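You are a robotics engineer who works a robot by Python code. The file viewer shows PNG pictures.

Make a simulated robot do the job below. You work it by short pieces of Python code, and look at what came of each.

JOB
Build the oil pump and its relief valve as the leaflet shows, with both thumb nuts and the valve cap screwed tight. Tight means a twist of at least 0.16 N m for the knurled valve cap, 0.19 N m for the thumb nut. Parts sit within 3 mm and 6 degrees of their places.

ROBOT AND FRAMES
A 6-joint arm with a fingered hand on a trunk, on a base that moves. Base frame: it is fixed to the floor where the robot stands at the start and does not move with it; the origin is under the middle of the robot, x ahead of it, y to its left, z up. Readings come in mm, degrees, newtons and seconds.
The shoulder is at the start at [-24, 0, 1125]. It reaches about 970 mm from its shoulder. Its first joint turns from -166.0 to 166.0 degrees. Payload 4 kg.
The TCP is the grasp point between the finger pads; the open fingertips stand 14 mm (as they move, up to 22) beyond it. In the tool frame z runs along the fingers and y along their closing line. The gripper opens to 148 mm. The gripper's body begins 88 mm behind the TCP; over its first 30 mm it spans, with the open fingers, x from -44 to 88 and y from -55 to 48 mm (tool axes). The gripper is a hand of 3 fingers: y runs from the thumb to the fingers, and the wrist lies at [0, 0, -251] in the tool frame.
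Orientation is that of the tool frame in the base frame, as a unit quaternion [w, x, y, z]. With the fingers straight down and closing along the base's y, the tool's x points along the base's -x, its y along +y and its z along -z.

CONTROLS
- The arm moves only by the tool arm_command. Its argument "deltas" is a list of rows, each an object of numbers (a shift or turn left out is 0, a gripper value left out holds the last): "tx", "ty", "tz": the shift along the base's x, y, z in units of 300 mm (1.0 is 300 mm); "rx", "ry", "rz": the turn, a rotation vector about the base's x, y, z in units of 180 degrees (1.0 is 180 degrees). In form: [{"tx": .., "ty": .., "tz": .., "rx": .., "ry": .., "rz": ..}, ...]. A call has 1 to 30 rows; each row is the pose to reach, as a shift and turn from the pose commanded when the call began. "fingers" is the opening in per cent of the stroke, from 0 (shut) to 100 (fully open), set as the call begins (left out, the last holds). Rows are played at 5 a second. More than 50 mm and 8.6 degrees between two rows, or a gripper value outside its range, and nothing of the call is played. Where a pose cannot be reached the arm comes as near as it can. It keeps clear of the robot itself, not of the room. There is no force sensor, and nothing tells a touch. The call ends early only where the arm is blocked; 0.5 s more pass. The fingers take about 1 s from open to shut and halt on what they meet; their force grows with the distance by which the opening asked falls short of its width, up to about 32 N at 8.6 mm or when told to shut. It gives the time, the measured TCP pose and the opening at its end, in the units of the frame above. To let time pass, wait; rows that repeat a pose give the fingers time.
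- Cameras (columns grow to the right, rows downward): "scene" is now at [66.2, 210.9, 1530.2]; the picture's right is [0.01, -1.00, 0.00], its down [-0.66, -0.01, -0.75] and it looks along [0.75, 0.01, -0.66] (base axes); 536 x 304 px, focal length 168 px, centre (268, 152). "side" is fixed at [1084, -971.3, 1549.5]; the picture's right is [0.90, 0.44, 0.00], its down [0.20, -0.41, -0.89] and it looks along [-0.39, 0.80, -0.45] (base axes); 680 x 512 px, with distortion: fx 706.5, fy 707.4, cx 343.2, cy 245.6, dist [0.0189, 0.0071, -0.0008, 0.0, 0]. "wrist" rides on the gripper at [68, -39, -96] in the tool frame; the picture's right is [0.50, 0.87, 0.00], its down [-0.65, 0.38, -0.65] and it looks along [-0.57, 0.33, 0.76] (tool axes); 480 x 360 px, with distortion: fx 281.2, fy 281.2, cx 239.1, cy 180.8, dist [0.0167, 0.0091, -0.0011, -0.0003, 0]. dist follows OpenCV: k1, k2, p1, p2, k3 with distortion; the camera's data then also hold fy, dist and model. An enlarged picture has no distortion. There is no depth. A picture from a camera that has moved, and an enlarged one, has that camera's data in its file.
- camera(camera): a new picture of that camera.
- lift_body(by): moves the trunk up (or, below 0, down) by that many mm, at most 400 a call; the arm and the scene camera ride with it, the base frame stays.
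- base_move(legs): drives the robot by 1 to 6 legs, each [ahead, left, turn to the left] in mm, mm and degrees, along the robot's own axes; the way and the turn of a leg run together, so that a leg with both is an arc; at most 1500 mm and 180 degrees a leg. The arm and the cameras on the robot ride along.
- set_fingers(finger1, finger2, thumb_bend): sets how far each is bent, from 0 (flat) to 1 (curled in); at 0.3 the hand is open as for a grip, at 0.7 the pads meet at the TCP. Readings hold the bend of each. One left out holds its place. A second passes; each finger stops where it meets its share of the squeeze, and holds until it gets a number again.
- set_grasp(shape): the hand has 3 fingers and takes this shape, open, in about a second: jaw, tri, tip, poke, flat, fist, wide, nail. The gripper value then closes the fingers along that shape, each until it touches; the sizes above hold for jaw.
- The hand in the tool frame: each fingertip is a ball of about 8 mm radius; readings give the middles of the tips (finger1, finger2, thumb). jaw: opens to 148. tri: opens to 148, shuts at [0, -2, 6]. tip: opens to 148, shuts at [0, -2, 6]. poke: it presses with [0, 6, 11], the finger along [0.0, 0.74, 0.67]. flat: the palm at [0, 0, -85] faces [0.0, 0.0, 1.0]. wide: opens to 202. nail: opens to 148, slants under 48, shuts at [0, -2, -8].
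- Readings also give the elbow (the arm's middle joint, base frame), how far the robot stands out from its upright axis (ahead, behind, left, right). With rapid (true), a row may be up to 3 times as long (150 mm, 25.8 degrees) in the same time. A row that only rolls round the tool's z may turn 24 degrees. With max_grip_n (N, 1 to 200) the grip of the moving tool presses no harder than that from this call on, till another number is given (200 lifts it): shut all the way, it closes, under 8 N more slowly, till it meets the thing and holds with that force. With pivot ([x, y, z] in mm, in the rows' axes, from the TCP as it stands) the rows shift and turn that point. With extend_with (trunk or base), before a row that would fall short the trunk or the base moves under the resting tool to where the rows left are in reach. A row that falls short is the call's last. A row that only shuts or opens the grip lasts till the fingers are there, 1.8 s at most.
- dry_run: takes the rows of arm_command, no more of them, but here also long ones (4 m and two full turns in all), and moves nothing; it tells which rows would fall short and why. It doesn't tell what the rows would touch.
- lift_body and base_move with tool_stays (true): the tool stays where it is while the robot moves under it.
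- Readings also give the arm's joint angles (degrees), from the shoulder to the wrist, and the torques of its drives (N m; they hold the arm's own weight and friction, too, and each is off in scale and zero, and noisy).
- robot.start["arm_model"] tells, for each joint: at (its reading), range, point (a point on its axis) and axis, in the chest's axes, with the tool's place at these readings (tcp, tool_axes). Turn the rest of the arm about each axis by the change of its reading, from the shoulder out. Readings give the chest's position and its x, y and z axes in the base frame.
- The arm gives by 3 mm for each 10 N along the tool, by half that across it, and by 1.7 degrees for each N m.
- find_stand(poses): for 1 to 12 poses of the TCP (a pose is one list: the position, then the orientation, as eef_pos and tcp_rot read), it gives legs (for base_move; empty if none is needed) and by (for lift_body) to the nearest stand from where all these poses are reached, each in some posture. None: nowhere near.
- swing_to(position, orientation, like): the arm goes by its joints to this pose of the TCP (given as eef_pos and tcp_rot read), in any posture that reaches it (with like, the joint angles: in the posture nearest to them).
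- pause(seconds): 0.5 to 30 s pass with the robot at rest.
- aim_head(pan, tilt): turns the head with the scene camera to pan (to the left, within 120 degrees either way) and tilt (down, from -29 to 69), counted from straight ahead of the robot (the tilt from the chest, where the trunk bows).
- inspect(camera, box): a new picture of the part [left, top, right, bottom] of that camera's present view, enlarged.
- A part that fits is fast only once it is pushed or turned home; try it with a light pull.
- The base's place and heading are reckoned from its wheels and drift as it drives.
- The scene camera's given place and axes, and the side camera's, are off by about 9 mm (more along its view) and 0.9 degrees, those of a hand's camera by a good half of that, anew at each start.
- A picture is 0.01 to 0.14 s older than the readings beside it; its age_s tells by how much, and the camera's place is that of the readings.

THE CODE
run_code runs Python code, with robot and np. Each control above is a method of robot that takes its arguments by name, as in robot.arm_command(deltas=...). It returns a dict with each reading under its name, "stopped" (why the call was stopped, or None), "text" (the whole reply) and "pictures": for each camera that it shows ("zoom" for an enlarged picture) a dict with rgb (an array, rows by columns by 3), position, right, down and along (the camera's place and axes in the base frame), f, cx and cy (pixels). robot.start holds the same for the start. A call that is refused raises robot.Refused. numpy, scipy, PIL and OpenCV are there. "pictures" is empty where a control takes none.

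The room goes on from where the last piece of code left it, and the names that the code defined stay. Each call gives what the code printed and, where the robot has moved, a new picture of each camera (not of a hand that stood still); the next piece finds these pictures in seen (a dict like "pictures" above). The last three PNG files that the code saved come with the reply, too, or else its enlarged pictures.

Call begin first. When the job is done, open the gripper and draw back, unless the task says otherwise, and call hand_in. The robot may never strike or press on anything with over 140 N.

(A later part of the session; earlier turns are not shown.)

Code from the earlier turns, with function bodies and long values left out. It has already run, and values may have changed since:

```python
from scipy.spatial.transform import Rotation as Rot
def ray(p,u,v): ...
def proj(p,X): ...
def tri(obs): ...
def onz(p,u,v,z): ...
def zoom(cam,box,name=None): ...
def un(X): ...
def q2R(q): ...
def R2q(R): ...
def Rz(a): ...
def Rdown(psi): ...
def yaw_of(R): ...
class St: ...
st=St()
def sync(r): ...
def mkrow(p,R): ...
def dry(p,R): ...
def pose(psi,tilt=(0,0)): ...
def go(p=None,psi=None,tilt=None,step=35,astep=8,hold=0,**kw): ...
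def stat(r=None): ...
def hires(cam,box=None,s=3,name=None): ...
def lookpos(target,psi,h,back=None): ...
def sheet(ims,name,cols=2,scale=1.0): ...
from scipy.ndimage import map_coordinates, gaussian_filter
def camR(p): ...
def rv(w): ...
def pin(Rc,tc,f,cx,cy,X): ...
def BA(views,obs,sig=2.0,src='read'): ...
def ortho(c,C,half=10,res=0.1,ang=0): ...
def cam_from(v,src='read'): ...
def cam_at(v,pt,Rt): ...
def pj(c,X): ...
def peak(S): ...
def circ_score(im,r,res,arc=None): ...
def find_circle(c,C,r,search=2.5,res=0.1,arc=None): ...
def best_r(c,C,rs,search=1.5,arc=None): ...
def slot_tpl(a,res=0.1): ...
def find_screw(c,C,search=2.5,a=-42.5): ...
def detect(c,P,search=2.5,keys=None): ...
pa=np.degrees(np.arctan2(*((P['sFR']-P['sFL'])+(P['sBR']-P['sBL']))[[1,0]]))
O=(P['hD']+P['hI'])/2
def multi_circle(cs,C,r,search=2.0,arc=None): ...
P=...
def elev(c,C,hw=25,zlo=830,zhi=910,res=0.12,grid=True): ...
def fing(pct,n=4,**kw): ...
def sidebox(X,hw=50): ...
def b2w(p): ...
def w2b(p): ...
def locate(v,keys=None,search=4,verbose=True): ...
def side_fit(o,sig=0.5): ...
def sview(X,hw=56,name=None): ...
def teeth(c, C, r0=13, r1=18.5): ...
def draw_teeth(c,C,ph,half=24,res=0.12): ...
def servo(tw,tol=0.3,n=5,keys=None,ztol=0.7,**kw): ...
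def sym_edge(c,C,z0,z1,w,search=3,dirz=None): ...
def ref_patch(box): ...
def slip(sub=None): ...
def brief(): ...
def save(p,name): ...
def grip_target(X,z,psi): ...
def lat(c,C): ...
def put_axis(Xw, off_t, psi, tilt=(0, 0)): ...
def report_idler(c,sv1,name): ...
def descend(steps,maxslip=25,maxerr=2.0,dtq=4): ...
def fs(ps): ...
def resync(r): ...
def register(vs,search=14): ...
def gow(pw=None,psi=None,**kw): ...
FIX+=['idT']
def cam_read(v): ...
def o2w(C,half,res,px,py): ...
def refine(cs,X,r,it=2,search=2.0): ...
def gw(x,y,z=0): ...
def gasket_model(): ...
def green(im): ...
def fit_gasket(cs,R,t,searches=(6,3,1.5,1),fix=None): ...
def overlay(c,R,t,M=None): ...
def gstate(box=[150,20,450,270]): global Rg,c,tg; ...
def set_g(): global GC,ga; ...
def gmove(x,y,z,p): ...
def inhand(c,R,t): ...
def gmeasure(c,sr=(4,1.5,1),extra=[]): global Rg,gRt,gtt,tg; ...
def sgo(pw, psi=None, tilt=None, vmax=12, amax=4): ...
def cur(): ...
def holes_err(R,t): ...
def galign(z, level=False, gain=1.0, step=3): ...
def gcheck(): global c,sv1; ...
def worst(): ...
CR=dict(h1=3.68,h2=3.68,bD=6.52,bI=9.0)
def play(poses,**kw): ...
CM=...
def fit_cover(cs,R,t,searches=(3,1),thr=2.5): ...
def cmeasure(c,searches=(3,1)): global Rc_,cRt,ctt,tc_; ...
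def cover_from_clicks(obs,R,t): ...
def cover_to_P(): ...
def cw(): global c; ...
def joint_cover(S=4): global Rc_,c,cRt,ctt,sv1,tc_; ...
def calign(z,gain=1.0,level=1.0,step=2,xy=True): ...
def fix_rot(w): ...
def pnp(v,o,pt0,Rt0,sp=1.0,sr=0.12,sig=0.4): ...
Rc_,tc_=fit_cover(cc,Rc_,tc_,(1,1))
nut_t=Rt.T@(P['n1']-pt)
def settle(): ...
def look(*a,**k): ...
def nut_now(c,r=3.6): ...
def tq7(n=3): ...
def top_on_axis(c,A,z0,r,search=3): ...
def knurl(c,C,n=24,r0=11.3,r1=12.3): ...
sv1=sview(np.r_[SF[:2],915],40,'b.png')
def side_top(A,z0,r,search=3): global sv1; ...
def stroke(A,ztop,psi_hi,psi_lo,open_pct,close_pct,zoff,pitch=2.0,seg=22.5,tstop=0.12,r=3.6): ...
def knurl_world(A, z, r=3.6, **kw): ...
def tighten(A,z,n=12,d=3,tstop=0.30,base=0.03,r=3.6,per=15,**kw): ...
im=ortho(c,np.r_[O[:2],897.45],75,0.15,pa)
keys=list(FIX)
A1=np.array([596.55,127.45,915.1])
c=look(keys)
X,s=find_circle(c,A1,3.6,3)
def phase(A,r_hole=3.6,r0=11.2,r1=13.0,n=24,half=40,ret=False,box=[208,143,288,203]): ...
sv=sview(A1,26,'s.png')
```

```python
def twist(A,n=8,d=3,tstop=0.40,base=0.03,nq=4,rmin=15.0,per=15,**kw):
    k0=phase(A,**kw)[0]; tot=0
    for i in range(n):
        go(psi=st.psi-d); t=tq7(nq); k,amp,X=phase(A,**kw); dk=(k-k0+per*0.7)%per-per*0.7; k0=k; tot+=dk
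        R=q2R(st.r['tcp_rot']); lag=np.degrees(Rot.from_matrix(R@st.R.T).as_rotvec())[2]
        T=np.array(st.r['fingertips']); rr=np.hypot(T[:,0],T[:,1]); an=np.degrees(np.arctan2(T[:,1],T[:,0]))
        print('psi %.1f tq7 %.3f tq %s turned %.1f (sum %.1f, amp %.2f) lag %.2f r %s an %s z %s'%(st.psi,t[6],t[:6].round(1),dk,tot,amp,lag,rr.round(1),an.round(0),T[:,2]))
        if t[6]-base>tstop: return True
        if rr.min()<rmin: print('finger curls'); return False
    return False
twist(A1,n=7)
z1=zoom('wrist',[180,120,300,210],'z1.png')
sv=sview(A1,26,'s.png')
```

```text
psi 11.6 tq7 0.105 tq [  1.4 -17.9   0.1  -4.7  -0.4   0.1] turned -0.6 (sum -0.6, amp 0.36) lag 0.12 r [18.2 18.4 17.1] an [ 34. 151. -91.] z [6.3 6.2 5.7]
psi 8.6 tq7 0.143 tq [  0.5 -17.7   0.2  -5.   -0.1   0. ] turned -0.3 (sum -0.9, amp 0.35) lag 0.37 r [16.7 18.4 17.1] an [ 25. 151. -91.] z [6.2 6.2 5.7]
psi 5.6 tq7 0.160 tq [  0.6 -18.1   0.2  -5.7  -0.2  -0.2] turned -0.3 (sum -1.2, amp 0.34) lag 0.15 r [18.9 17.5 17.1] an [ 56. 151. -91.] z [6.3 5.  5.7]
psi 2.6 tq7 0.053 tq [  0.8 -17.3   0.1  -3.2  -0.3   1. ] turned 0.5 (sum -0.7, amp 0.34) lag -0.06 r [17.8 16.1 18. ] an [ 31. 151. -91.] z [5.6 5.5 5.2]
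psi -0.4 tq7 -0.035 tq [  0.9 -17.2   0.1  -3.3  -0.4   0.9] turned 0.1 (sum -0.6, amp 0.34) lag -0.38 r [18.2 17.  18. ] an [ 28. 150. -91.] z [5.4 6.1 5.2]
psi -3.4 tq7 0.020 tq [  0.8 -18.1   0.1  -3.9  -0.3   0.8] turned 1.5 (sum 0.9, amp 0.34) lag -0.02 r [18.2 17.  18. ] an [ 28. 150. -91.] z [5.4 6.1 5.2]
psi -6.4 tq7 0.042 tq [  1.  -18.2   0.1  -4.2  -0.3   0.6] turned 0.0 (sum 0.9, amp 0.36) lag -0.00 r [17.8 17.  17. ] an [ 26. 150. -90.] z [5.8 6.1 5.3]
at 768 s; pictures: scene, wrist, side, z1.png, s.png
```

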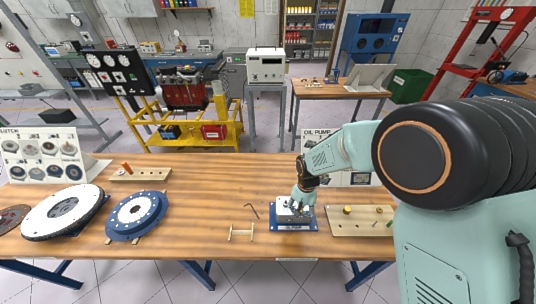

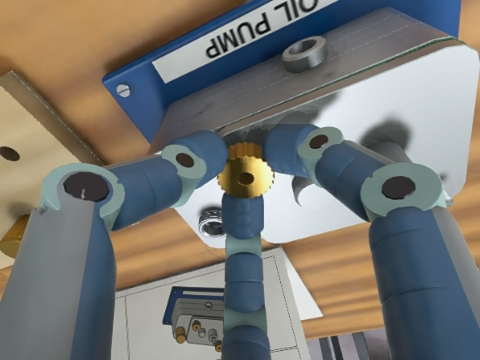

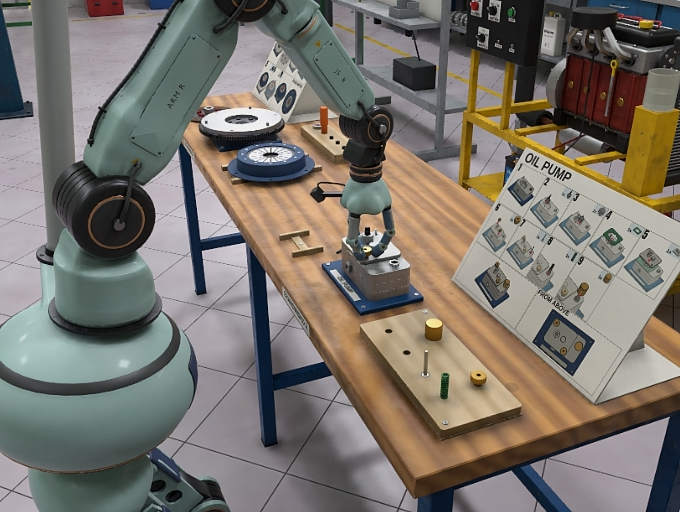

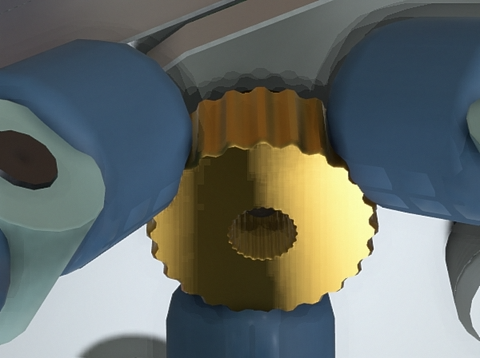

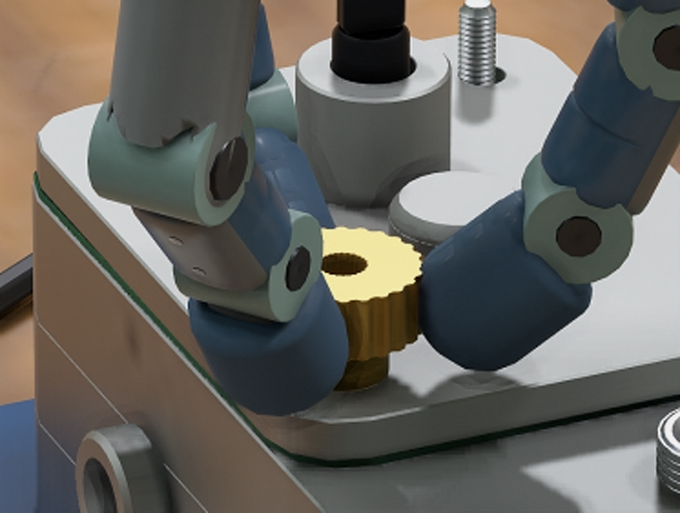

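```python
fing(22,n=4,max_grip_n=200.)
go(np.r_[600.59,125.77,915.3],psi=20,hold=1)
c=look(keys); print(phase(A1)); print(tq7(6))
fing(16,n=3); stat()
fing(11,n=5); print(tq7(4)); stat()
twist(A1,n=8,d=2)
z1=zoom('wrist',[180,120,300,210],'z1.png')
sv=sview(A1,26,'s.png')
```

```text
tool [597.02 127.29 916.91] -cmd [-1.68  1.    1.61] rot [-0.04 -0.31 -0.31] sd [0.1  0.1  0.08] {'sFL': 0.1, 'sFR': 0.1, 'stB': 0.1, 'V': 0.1}
(np.float64(9.507233219599708), np.float64(0.34599976113466147), array([596.56, 126.79, 915.1 ]))
[ -0.28 -17.7    0.16  -5.02   0.03   0.04   0.02]
t 776.2 cmd [600.59 125.77 915.3 ] psi 20.0 err [-2.09  0.63  1.6 ] rot [-0.07 -0.25  0.04] w 26.9 
   j [-11.9, 25.2, 0.0, 110.4, -2.9, 36.9, -48.8] tq [0.14, -18.05, 0.11, -5.07, -0.15, 0.14, 0.09] 
   tips [[14.9, 8.6, 3.9], [-15.2, 8.4, 4.8], [0.2, -17.0, 3.5]]
[ -0.35 -18.74   0.21  -5.54   0.08  -0.08   0.04]
t 779.5 cmd [600.59 125.77 915.3 ] psi 20.0 err [-1.99  0.23  1.3 ] rot [-0.07 -0.25  0.15] w 26.8 
   j [-11.9, 25.3, 0.0, 110.5, -2.9, 36.8, -48.9] tq [-0.46, -18.81, 0.32, -5.46, 0.13, -0.14, 0.01] 
   tips [[14.9, 8.6, 3.9], [-15.0, 8.8, 2.7], [-0.4, -15.7, 4.2]]
psi 18.0 tq7 0.128 tq [ -0.4 -19.1   0.2  -5.8   0.1  -0.1] turned -0.4 (sum -0.4, amp 0.35) lag 0.42 r [17.2 17.4 15.7] an [ 30. 150. -91.] z [3.9 2.7 4.2]
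psi 16.0 tq7 0.170 tq [ -0.3 -19.3   0.1  -5.9   0.2  -0.1] turned -0.5 (sum -0.9, amp 0.35) lag 0.33 r [17.2 17.4 15.7] an [ 30. 150. -91.] z [3.9 2.7 4.2]
psi 14.0 tq7 0.205 tq [  0.3 -19.2   0.3  -6.   -0.1  -0. ] turned -1.7 (sum -2.6, amp 0.32) lag 0.25 r [15.2 12.9 13.9] an [ 33. 150. -86.] z [3.1 1.4 3.5]
finger curls
at 787 s; pictures: scene, wrist, side, z1.png, s.png
```

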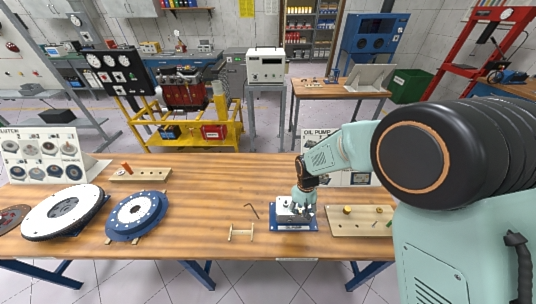

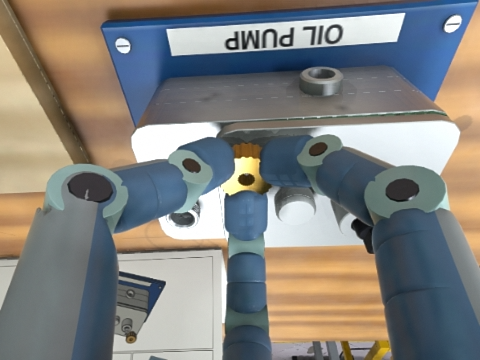

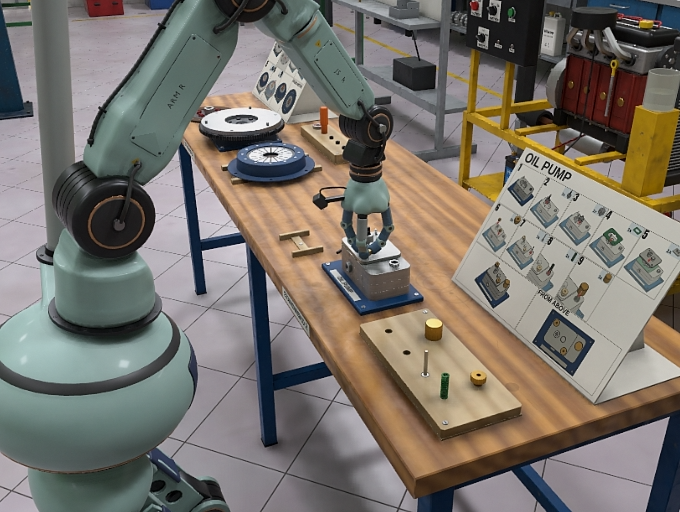

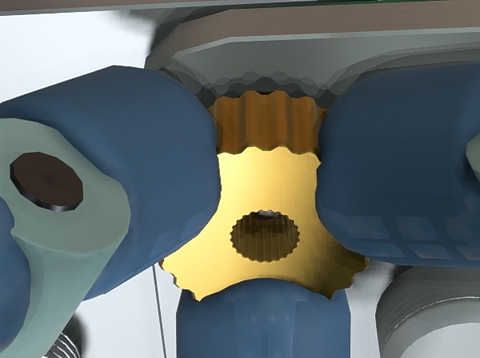

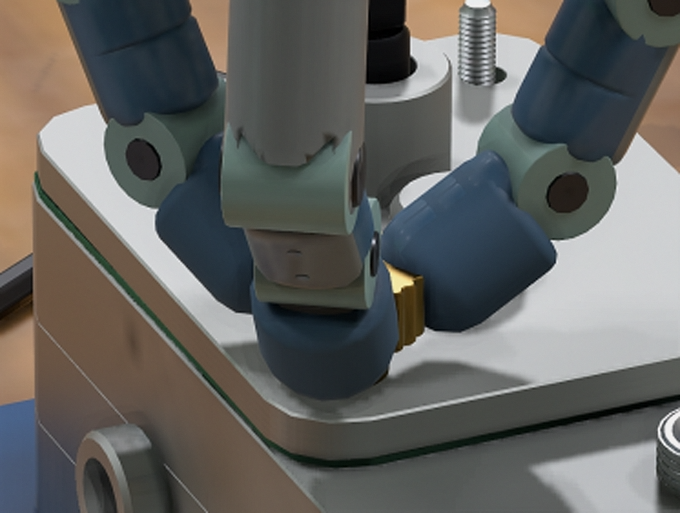

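```python
fing(24,n=4)
go(np.r_[600.59,125.77,913],psi=20,hold=1)
print(phase(A1)); brief(); print()
go(np.r_[600.59,125.77,911.5],hold=1); brief(); print()
go(np.r_[600.59,125.77,910.3],hold=1); brief(); print()
c=look(keys); print(phase(A1)); print(tq7(6))
sv0=sview(A1,26)
fing(11,n=6); print(tq7(4)); stat(); print(phase(A1))
z1=zoom('wrist',[180,120,300,210],'z1.png')
sv=sview(A1,26); sheet([sv0,sv],'s.png')
```

```text
(np.float64(7.286787874568097), np.float64(0.34804419427304895), array([597.01, 126.9 , 915.1 ]))
z cmd 913.0 err [-1.79 -0.07  2.  ] tq [-0.32, -17.11, 0.42, -4.63, -0.01, -0.04, 0.08] w 34.6 
z cmd 911.5 err [-1.19  0.93  2.1 ] tq [-0.05, -16.58, 0.04, -4.28, 0.06, 0.13, -0.01] w 34.8 
z cmd 910.3 err [-1.29  1.23  3.1 ] tq [0.13, -15.19, 0.17, -3.39, -0.01, 0.16, -0.02] w 35.0 
tool [596.96 127.35 912.92] -cmd [-1.75  1.06  2.63] rot [ 0.07 -0.23 -0.73] sd [0.09 0.09 0.07] {'sFL': 0.1, 'sFR': 0.1, 'stB': 0.1, 'V': 0.1}
(np.float64(7.313313650043029), np.float64(0.3507483125975322), array([596.98, 127.64, 915.1 ]))
[  0.02 -14.83   0.16  -3.18  -0.07   0.25   0.02]
[ -0.5  -15.65   0.18  -4.25   0.15  -0.32   0.01]
t 799.6 cmd [600.59 125.77 910.3 ] psi 20.0 err [-1.29  0.73  3.4 ] rot [-0.07 -0.25 -0.3 ] w 16.0 
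   j [-11.8, 25.6, 0.0, 110.6, -3.0, 36.4, -48.3] tq [-0.54, -16.9, 0.18, -4.72, 0.12, -0.14, 0.04] 
   tips [[13.7, 8.6, 4.4], [-13.6, 7.4, 4.7], [-0.3, -13.5, 6.7]]
(np.float64(7.500912951188074), np.float64(0.35505071382444675), array([597.33, 128.26, 915.1 ]))
at 800 s; pictures: scene, wrist, side, z1.png, s.png
```

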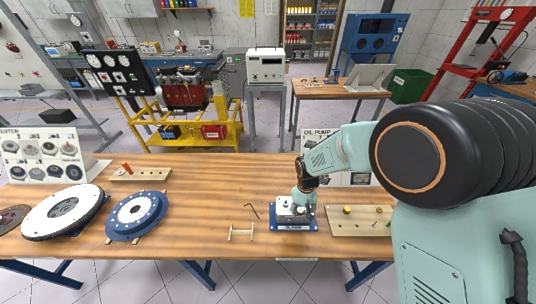

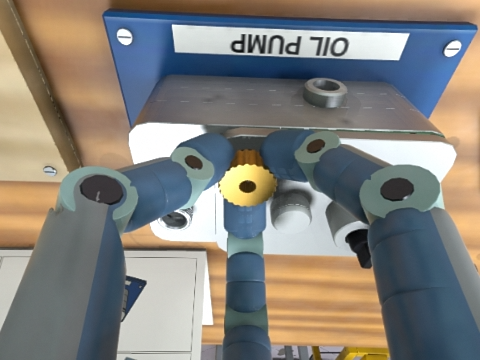

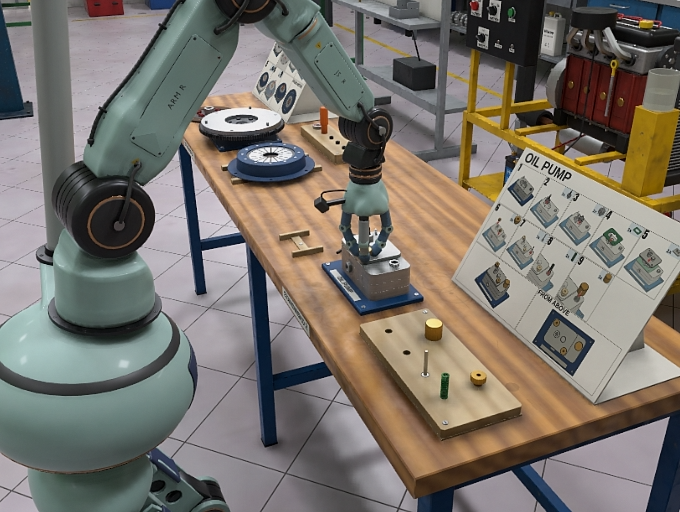

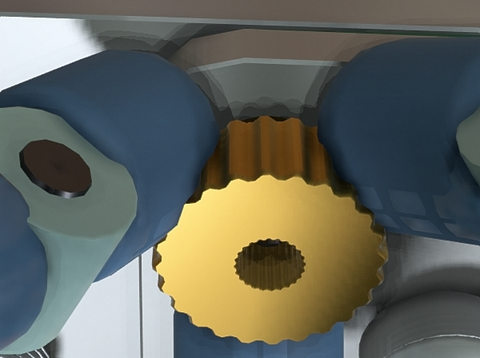

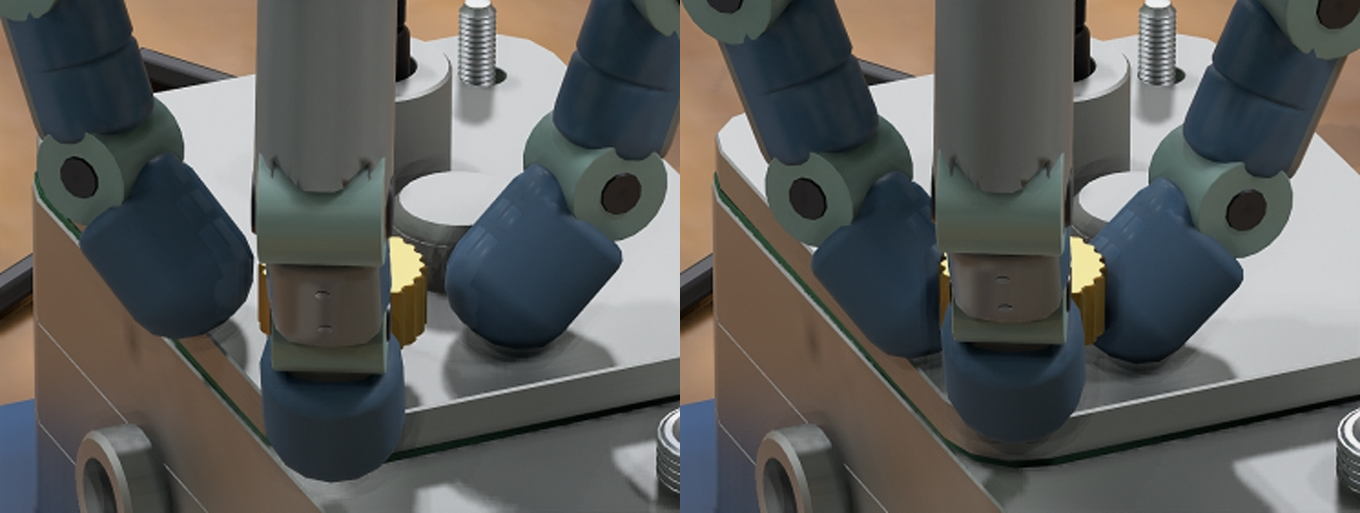

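```python
fing(22,n=4)
go(np.r_[600.59,125.77,916],hold=1); go(np.r_[600.59,125.77,913.2],hold=1); brief(); print()
c=look(keys); print(phase(A1)); print(tq7(4))
fing(10,n=6); print(tq7(4)); stat()
twist(A1,n=8,d=2,rmin=12)
z1=zoom('wrist',[180,120,300,210],'z1.png')
sv=sview(A1,26,'s.png')
```

```text
z cmd 913.2 err [-0.79 -0.27  2.4 ] tq [-0.3, -17.71, 0.28, -4.92, 0.01, 0.0, 0.04] w 32.9 
tool [596.54 126.71 915.06] -cmd [-2.16  0.42  1.87] rot [-0.12 -0.24 -0.73] sd [0.1  0.1  0.07] {'sFL': 0.1, 'sFR': 0.0, 'stB': 0.1, 'V': 0.1}
(np.float64(7.502442328186457), np.float64(0.35081615940513516), array([597.76, 127.77, 915.1 ]))
[ -0.3  -17.68   0.13  -4.93   0.04   0.04   0.04]
[  0.7  -18.71   0.16  -5.2   -0.32   0.1    0.02]
t 808.8 cmd [600.59 125.77 913.2 ] psi 20.0 err [-0.69 -0.17  0.4 ] rot [ 0.02 -0.11 -0.3 ] w 22.4 
   j [-11.8, 25.5, 0.0, 110.6, -2.8, 36.5, -48.5] tq [0.6, -18.59, 0.14, -5.07, -0.29, 0.11, 0.02] 
   tips [[15.2, 9.3, 5.3], [-15.2, 9.4, 5.1], [0.3, -15.6, 3.9]]
psi 18.0 tq7 0.050 tq [ -0.3 -20.4   0.1  -6.4   0.   -0.1] turned -0.0 (sum -0.0, amp 0.35) lag 0.06 r [16.9 17.9 15.6] an [ 29. 148. -89.] z [4.5 5.1 3.9]
psi 16.0 tq7 0.128 tq [ -0.4 -20.7   0.2  -6.6   0.1  -0.2] turned -0.4 (sum -0.4, amp 0.35) lag 0.21 r [16.9 17.9 15.6] an [ 29. 148. -89.] z [4.5 5.1 3.9]
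psi 14.0 tq7 0.200 tq [ -0.3 -21.    0.2  -6.7   0.2  -0.2] turned -0.7 (sum -1.1, amp 0.36) lag 0.48 r [16.9 17.9 15.6] an [ 29. 148. -89.] z [4.5 5.1 3.9]
psi 12.0 tq7 0.242 tq [ -0.1 -21.1   0.2  -6.9   0.2  -0.2] turned -2.9 (sum -4.0, amp 0.35) lag 0.52 r [18.1 16.9 15.6] an [ 31. 151. -89.] z [5.2 5.3 3.9]
psi 10.0 tq7 0.253 tq [ -0.1 -21.    0.1  -6.9   0.2  -0.2] turned -2.0 (sum -6.0, amp 0.36) lag 0.44 r [17.7 16.9 15.6] an [ 31. 151. -89.] z [4.5 5.3 3.9]
psi 8.0 tq7 0.058 tq [ -0.3 -19.3   0.2  -5.9   0.   -0.1] turned -2.4 (sum -8.3, amp 0.35) lag 0.02 r [14.  13.6 14.5] an [ 32. 152. -91.] z [3.6 3.4 3.3]
psi 6.0 tq7 0.123 tq [  0.2 -18.    0.2  -5.2  -0.   -0. ] turned -1.8 (sum -10.1, amp 0.35) lag 0.19 r [14.  14.  14.5] an [ 32. 155. -91.] z [3.6 3.2 3.3]
psi 4.0 tq7 0.200 tq [  1.2 -17.7   0.2  -4.7  -0.3   0.2] turned -0.7 (sum -10.9, amp 0.34) lag 0.36 r [14.  14.  14.5] an [ 32. 155. -91.] z [3.6 3.2 3.3]
at 830 s; pictures: scene, wrist, side, z1.png, s.png
```

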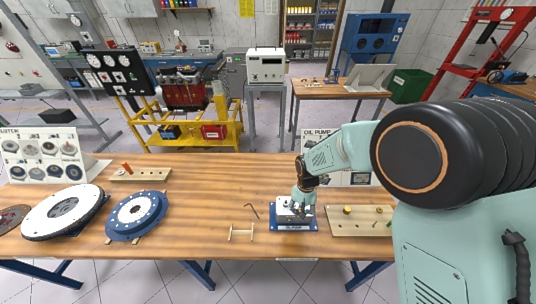

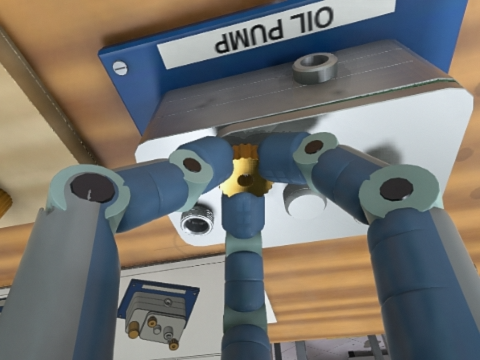

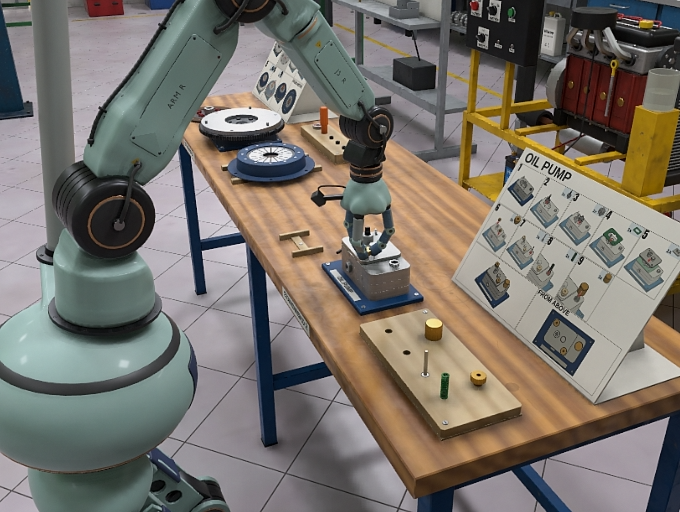

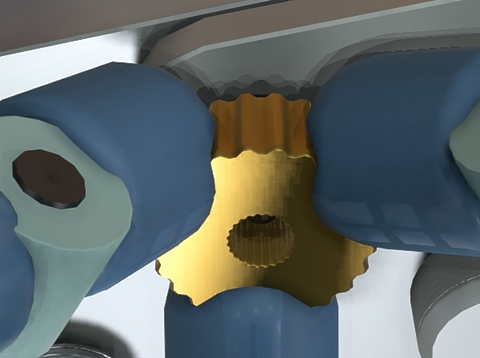

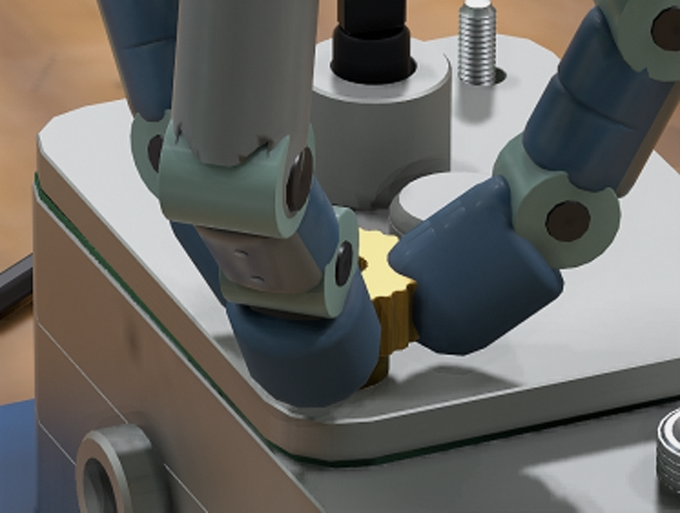

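```python
twist(A1,n=10,d=2,rmin=11,tstop=0.30,nq=5)
z1=zoom('wrist',[180,120,300,210],'z1.png')
sv=sview(A1,26,'s.png')
```

```text
psi 2.0 tq7 0.236 tq [  1.4 -17.7   0.2  -4.5  -0.3   0.2] turned -0.9 (sum -0.9, amp 0.33) lag 0.41 r [14.7 14.  14.5] an [ 28. 155. -91.] z [3.9 3.2 3.3]
psi 0.0 tq7 0.290 tq [  1.5 -18.6   0.2  -5.1  -0.3   0.2] turned -2.1 (sum -3.0, amp 0.35) lag 0.34 r [14.7 14.  13.1] an [ 28. 155. -89.] z [3.9 3.2 3.5]
psi -2.0 tq7 0.306 tq [  1.5 -17.6   0.1  -4.7  -0.2   0.2] turned -2.5 (sum -5.4, amp 0.34) lag 0.62 r [14.7 14.  12.6] an [ 28. 155. -88.] z [3.9 3.2 3. ]
psi -4.0 tq7 -0.018 tq [  2.5 -20.1   0.1 -11.7  -1.   -3.4] turned -9.0 (sum -14.5, amp 0.23) lag -0.24 r [14.1 13.1 10.8] an [  33. -129.  -90.] z [ 4.3 -2.   2.5]
finger curls
at 843 s; pictures: scene, wrist, side, z1.png, s.png
```

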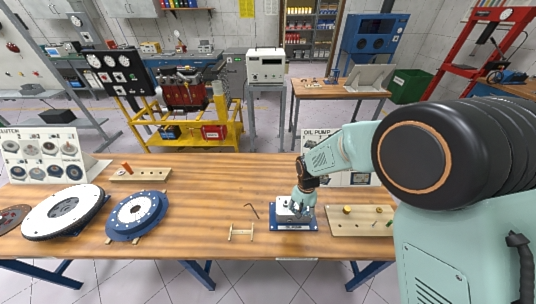

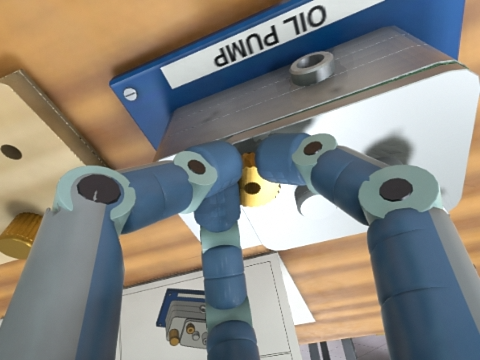

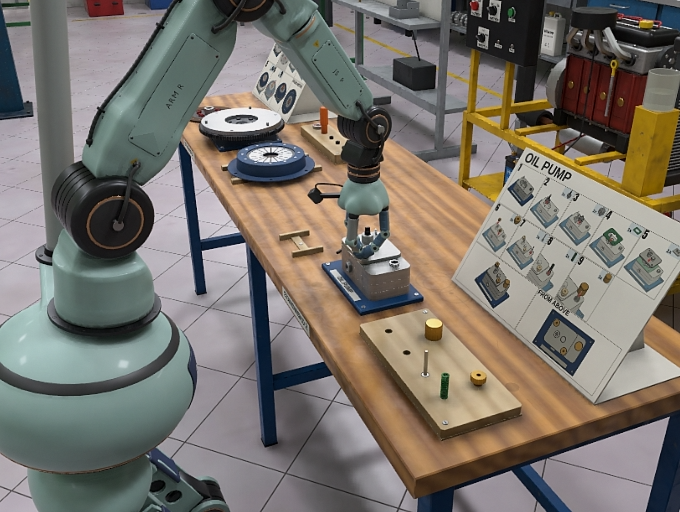

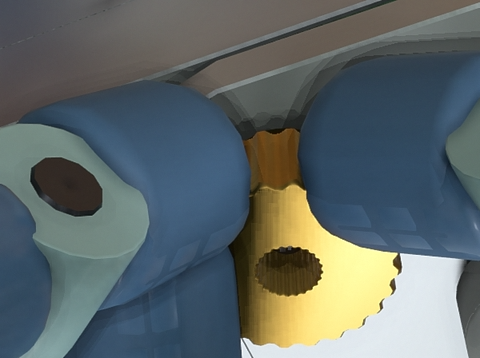

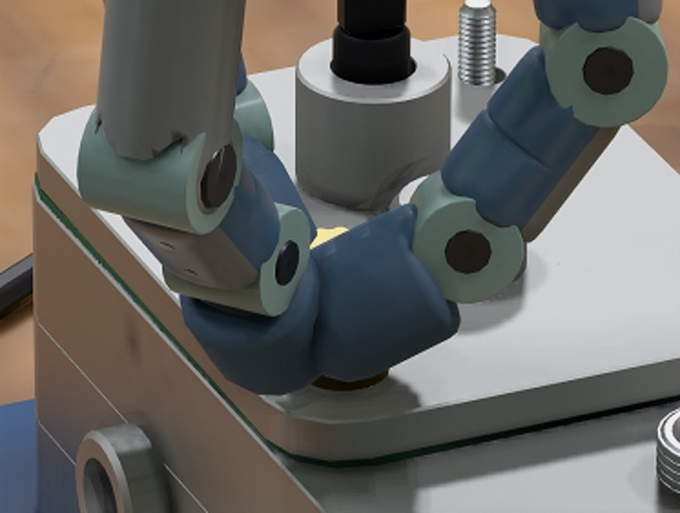

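```python
fing(30,n=5); stat()
print(phase(A1)); print(tq7(6))
go(st.p+[0,0,3],hold=1)
print(phase(A1)); print(side_top(A1,915.1,3.6))
c=look(keys)
for k,z,r in [('cbI',908.45,9.0),('ch2',897.45,3.68),('stB',909.96,1.95),('stF',915.1,3.6)]:
    X,s=find_circle(sv1,np.r_[P[k][:2],z],r,4); print('side',k,r,X,X-np.r_[P[k][:2],z],round(s,1))
z1=zoom('wrist',[180,120,300,210],'z1.png')
sv=sview(A1,40,'s.png')
```

```text
t 845.8 cmd [600.59 125.77 913.2 ] psi -4.0 err [ 0.01 -0.77  2.4 ] rot [0.  0.  0.1] w 44.6 
   j [-11.7, 25.5, 0.0, 110.4, -2.5, 36.7, -25.3] tq [-0.25, -17.4, 0.29, -4.73, 0.02, -0.04, 0.04] 
   tips [[26.4, 15.1, 6.1], [-27.0, 15.4, 6.0], [0.5, -30.0, 6.5]]
(np.float64(10.737827642554315), np.float64(0.3430531229078112), array([596.98, 126.94, 915.1 ]))
[ -0.34 -17.72   0.11  -4.93   0.03   0.03   0.02]
(np.float64(10.79539901774114), np.float64(0.35264761715981485), array([597.47, 127.45, 915.1 ]))
(np.float64(915.0132913880469), np.float64(0.09982196252614424), np.float32(8.041275))
tool [597.59 127.15 917.54] -cmd [-1.11  0.86  1.34] rot [-0.09 -0.05 -0.4 ] sd [0.18 0.14 0.19] {'sFR': 0.2, 'tBL': 0.4, 'V': 0.2, 'tD': 0.3}
side cbI 9.0 [599.07 165.84 908.45] [ 1.3 -0.7  0. ] 5.0
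side ch2 3.68 [578.2  226.89 897.45] [ 1.38 -0.29  0.  ] 4.2
side stB 1.95 [577.07 226.98 909.96] [-0.01 -0.18  0.  ] 6.6
side stF 3.6 [596.52 127.26 915.1 ] [-0.03 -0.12  0.  ] 8.0
at 850 s; pictures: scene, wrist, side, z1.png, s.png
```

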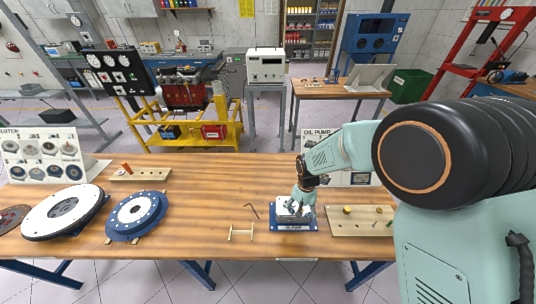

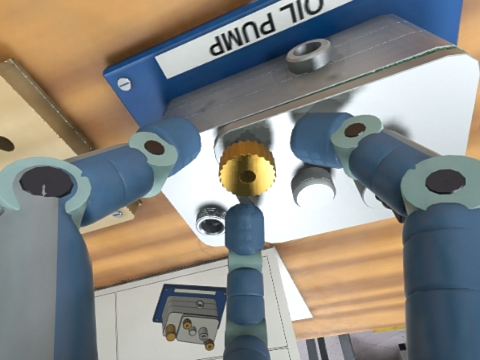

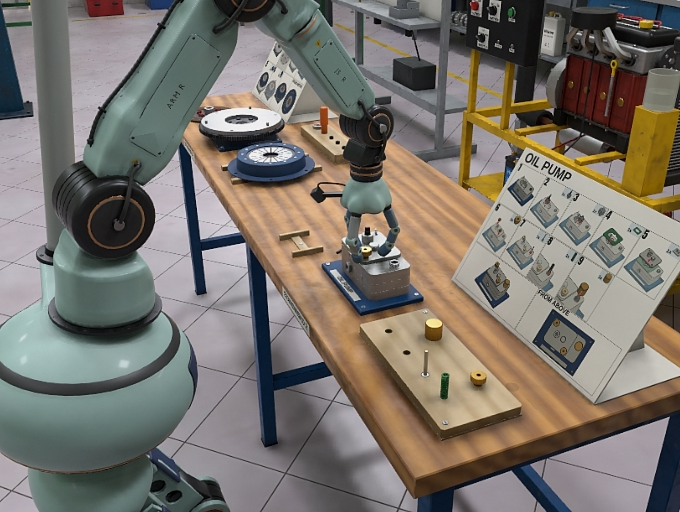

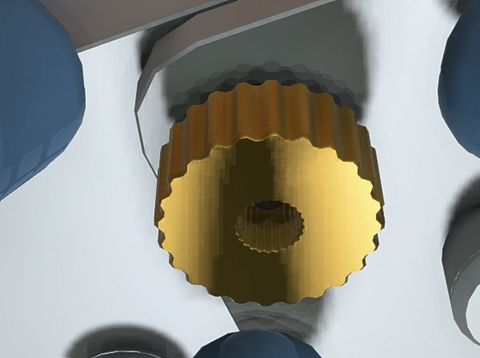

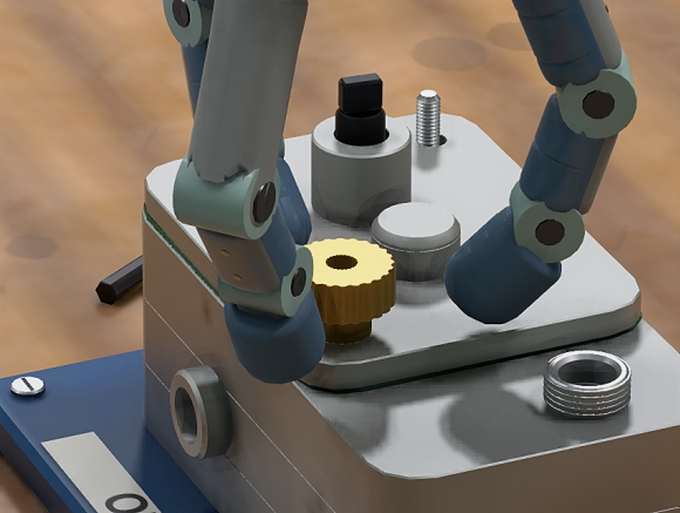

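```python
fing(24,n=3)
go(np.r_[600.59,125.77,916],psi=20,hold=1); go(np.r_[600.59,125.77,913.2],hold=1); brief(); print()
c=look(keys); print(phase(A1)); print(tq7(4))
fing(10,n=6); print(tq7(4)); stat()
twist(A1,n=7,d=2,rmin=13,tstop=0.25,nq=6)
print(phase(A1))
fing(24,n=4); print(phase(A1))
```

```text
z cmd 913.2 err [-0.19  1.73  1.8 ] tq [-0.24, -17.61, 0.2, -4.69, -0.01, -0.03, 0.05] w 33.9 
tool [596.99 127.13 914.98] -cmd [-1.72  0.84  1.79] rot [-0.01 -0.01 -0.58] sd [0.1  0.1  0.07] {'sFL': 0.1, 'sFR': 0.1, 'stB': 0.1, 'V': 0.0}
(np.float64(10.191682865707413), np.float64(0.34551485827125655), array([596.85, 127.19, 915.1 ]))
[ -0.29 -17.71   0.18  -4.89   0.02   0.03   0.03]
[ -0.77 -19.8    0.19  -6.75   0.06  -0.7   -0.06]
t 859.2 cmd [600.59 125.77 913.2 ] psi 20.0 err [-2.59 -0.27  1.1 ] rot [ 0.    0.   -0.08] w 20.9 
   j [-11.7, 25.5, 0.0, 110.6, -2.4, 36.7, -49.0] tq [-0.98, -20.14, 0.34, -7.16, 0.17, -0.91, -0.04] 
   tips [[15.7, 5.1, 5.1], [-15.0, 8.7, 5.4], [0.1, -14.9, 5.4]]
psi 18.0 tq7 0.115 tq [ -1.2 -19.    0.1  -7.2   0.3  -1.1] turned -0.9 (sum -0.9, amp 0.35) lag 0.30 r [16.9 17.9 14.9] an [ 25. 151. -90.] z [4.3 4.7 5.4]
psi 16.0 tq7 0.195 tq [ -0.6 -19.2   0.2  -8.    0.3  -1.5] turned -0.3 (sum -1.2, amp 0.35) lag 0.21 r [16.9 17.9 14.9] an [ 25. 151. -90.] z [4.3 4.7 5.4]
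psi 14.0 tq7 0.223 tq [ -0.8 -18.9   0.1  -7.2   0.4  -1.1] turned -0.1 (sum -1.3, amp 0.35) lag 0.48 r [16.9 18.8 14.9] an [ 25. 149. -90.] z [4.3 5.5 5.4]
psi 12.0 tq7 0.255 tq [ -0.5 -19.1   0.1  -7.9   0.3  -1.4] turned -0.3 (sum -1.6, amp 0.35) lag 0.29 r [16.5 19.2 14.9] an [ 23. 150. -90.] z [4.3 4.5 5.4]
psi 10.0 tq7 -0.018 tq [ -8.2 -15.6   0.2  -2.    2.4   1.1] turned 3.6 (sum 2.0, amp 0.03) lag -0.13 r [ 9.9 18.  15.6] an [151. 171. -91.] z [-4.8  6.8  7.1]
finger curls
(np.float64(12.596752791535998), np.float64(0.03307906259793578), array([596.86, 126.97, 915.1 ]))
(np.float64(5.299662602603223), np.float64(0.347903020780595), array([597.38, 127.27, 915.1 ]))
at 879 s; pictures: scene, wrist, side, 3102_zoom.png, 3103_zoom.png, 3105_zoom.png
```

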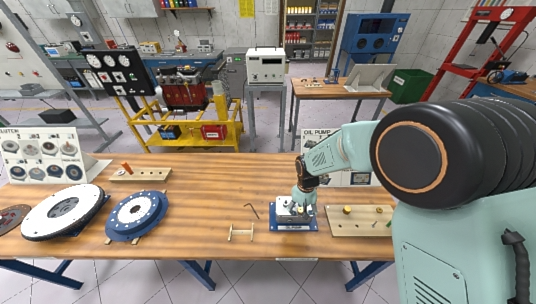

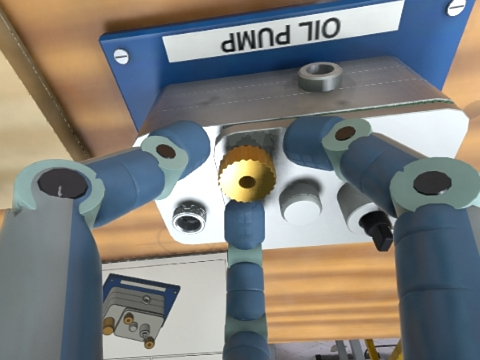

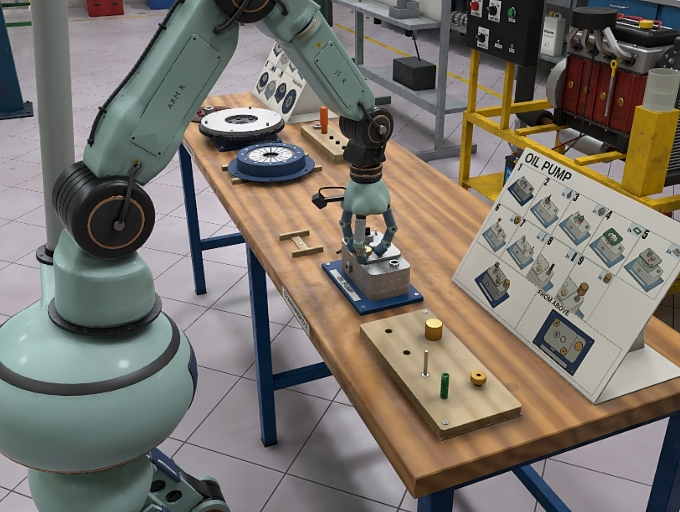

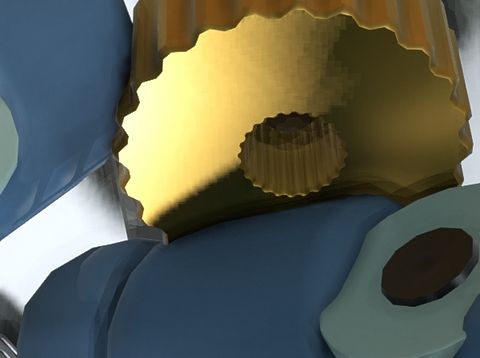

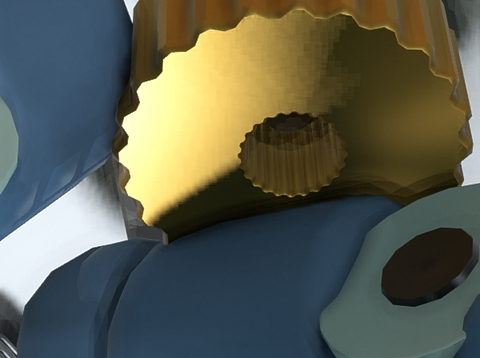

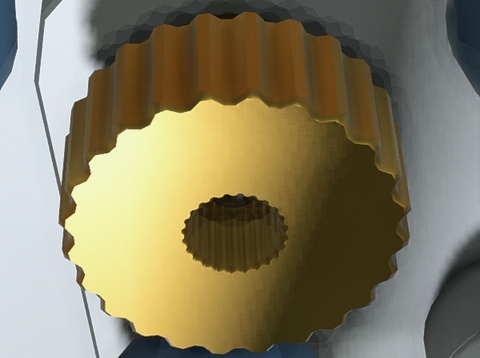

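```python
fing(28,n=2)
go(st.p+[0,0,15],step=6); sgo([A1[0],A1[1],975],psi=3,vmax=25)
print(nut_t)
sgo([P['n2'][0],P['n2'][1],975],psi=3,vmax=35)
sgo([P['n2'][0],P['n2'][1],900],psi=3,vmax=25)
c=look(keys)
```

```text
[ 0.2  -0.05 -1.35]
tool [881.5  -92.36 901.02] -cmd [-3.31 -1.03  2.02] rot [-0.02 -0.11 -0.51] sd [0.11 0.08 0.24] {'n2': 0.0, 'sp': 0.0}
at 888 s; pictures: scene, wrist, side, 3122_zoom.png, 3123_zoom.png, 3124_zoom.png
```

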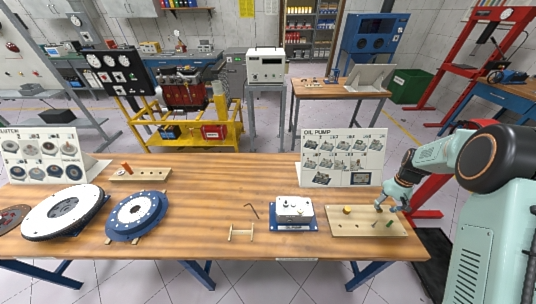

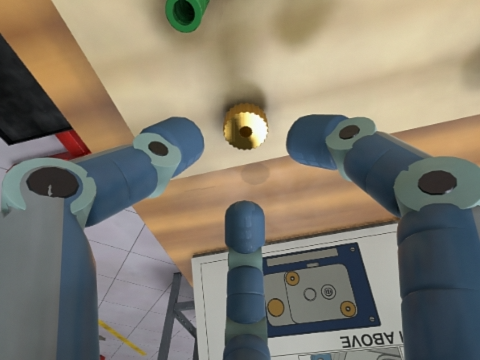

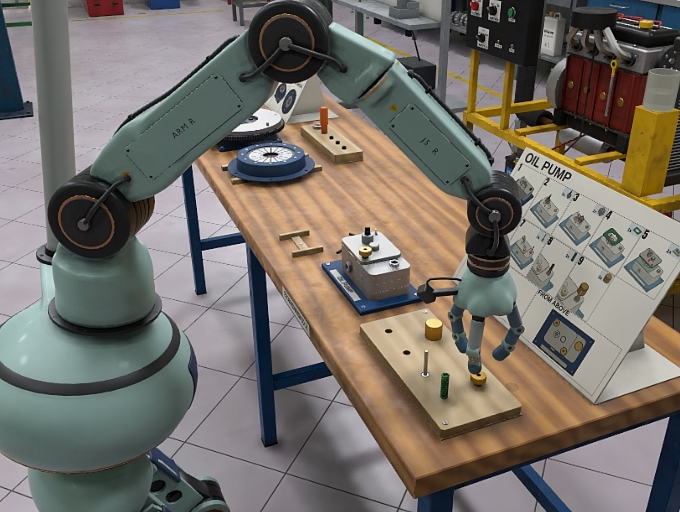

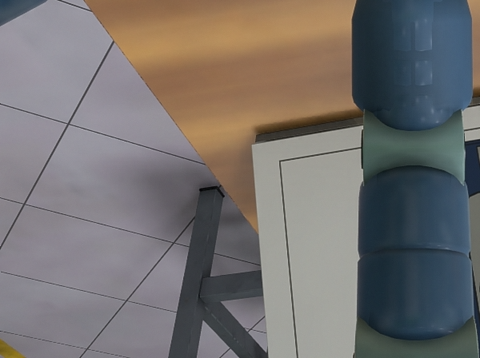

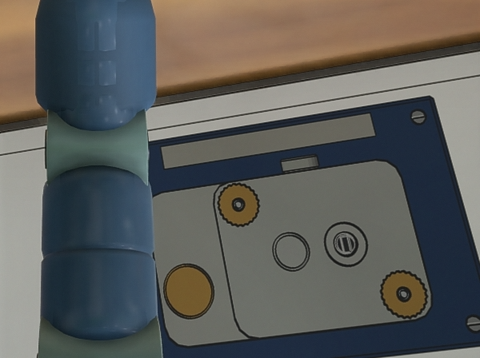

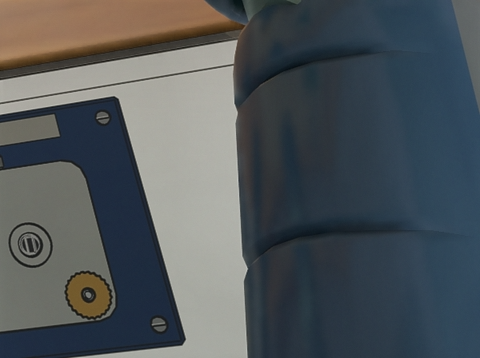

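```python
n2=P['n2'].copy()
go(st.p+Rz(-st.Wy)@np.array([1.45,2.0,-25]),step=8,hold=1)
def look2(k='n2',r=3.6):
    settle(); v=zoom('wrist',[180,100,300,190]); v=dict(v); v['read']=st.r; cc=cam_read(v)
    X,s=find_circle(cc,P[k],r,4); return cc,X,s
cc,X,s=look2(); print('tool',cc['tool'][0],'nut',X,s,'rel',X-cc['tool'][0])
c=look(keys)
sv=sview(n2,45,'s.png')
```

```text
tool [885.43 -87.8  875.55] nut [884.96 -87.63 856.77] 5.763906 rel [ -0.48   0.16 -18.78]
tool [883.55 -90.37 875.35] -cmd [-2.72 -1.04  1.35] rot [-0.05 -0.15 -0.51] sd [0.08 0.05 0.18] {'n2': 0.0, 'sp': 0.0}
at 890 s; pictures: scene, wrist, side, s.png
```

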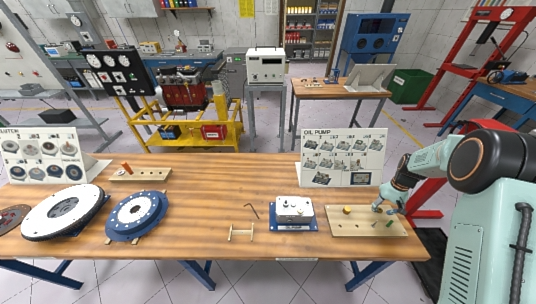

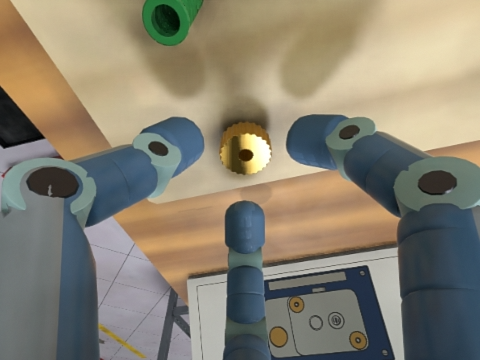

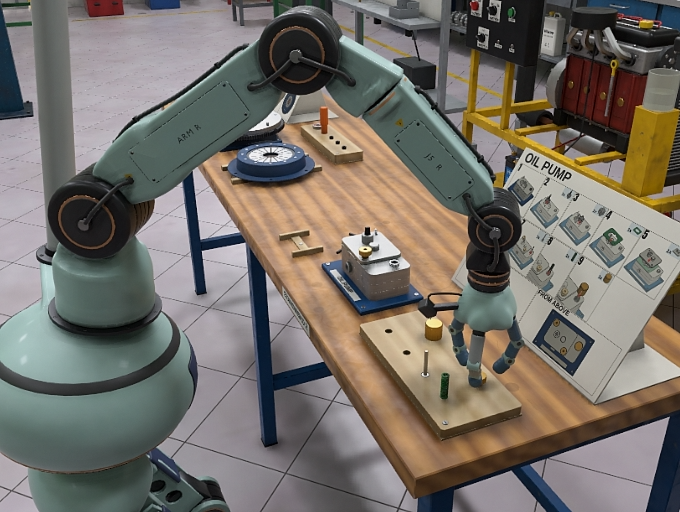

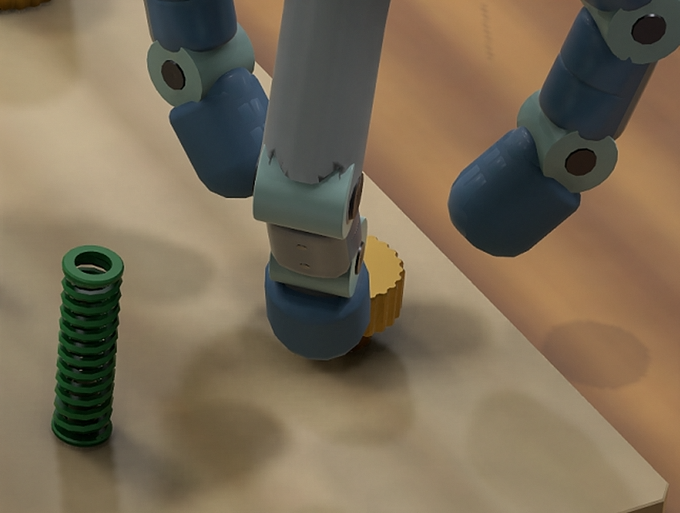

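```python
go(st.p+Rz(-st.Wy)@np.array([-0.4,0.1,-12]),step=5,hold=1)
go(st.p+[0,0,-6.6],step=3,hold=1); brief(); print()
cc,X,s=look2(); print('tool',cc['tool'][0],'nut',X,s,'rel',X-cc['tool'][0])
fing(18,n=3,max_grip_n=200.)
fing(13.5,n=5); stat()
cc,X,s=look2(); print('tool',cc['tool'][0],'nut',X,s,'rel',X-cc['tool'][0])
z1=zoom('wrist',[180,120,300,210],'z1.png')
sv=sview(n2,30,'s.png')
```

```text
z cmd 855.4 err [-1.57  2.54  0.7 ] tq [1.04, -22.22, 0.06, -4.76, -0.03, -0.05, 0.07] w 40.6 
tool [884.18 -86.74 856.76] nut [884.98 -87.29 856.77] 4.1209655 rel [ 0.8  -0.55  0.01]
t 894.8 cmd [886.17 -91.84 855.4 ] psi 2.6 err [-1.67  2.54  0.6 ] rot [ 0.12 -0.11  0.05] w 24.9 
   j [27.9, 42.2, 0.0, 90.3, 5.4, 40.8, -77.1] tq [1.49, -22.32, 0.06, -5.2, 0.0, 0.04, 0.01] 
   tips [[13.7, 8.0, 4.4], [-14.8, 7.9, 4.0], [0.7, -17.0, 4.3]]
tool [884.18 -86.75 856.66] nut [885.84 -86.48 856.77] 3.5837169 rel [1.67 0.27 0.11]
at 895 s; pictures: scene, wrist, side, z1.png, s.png
```

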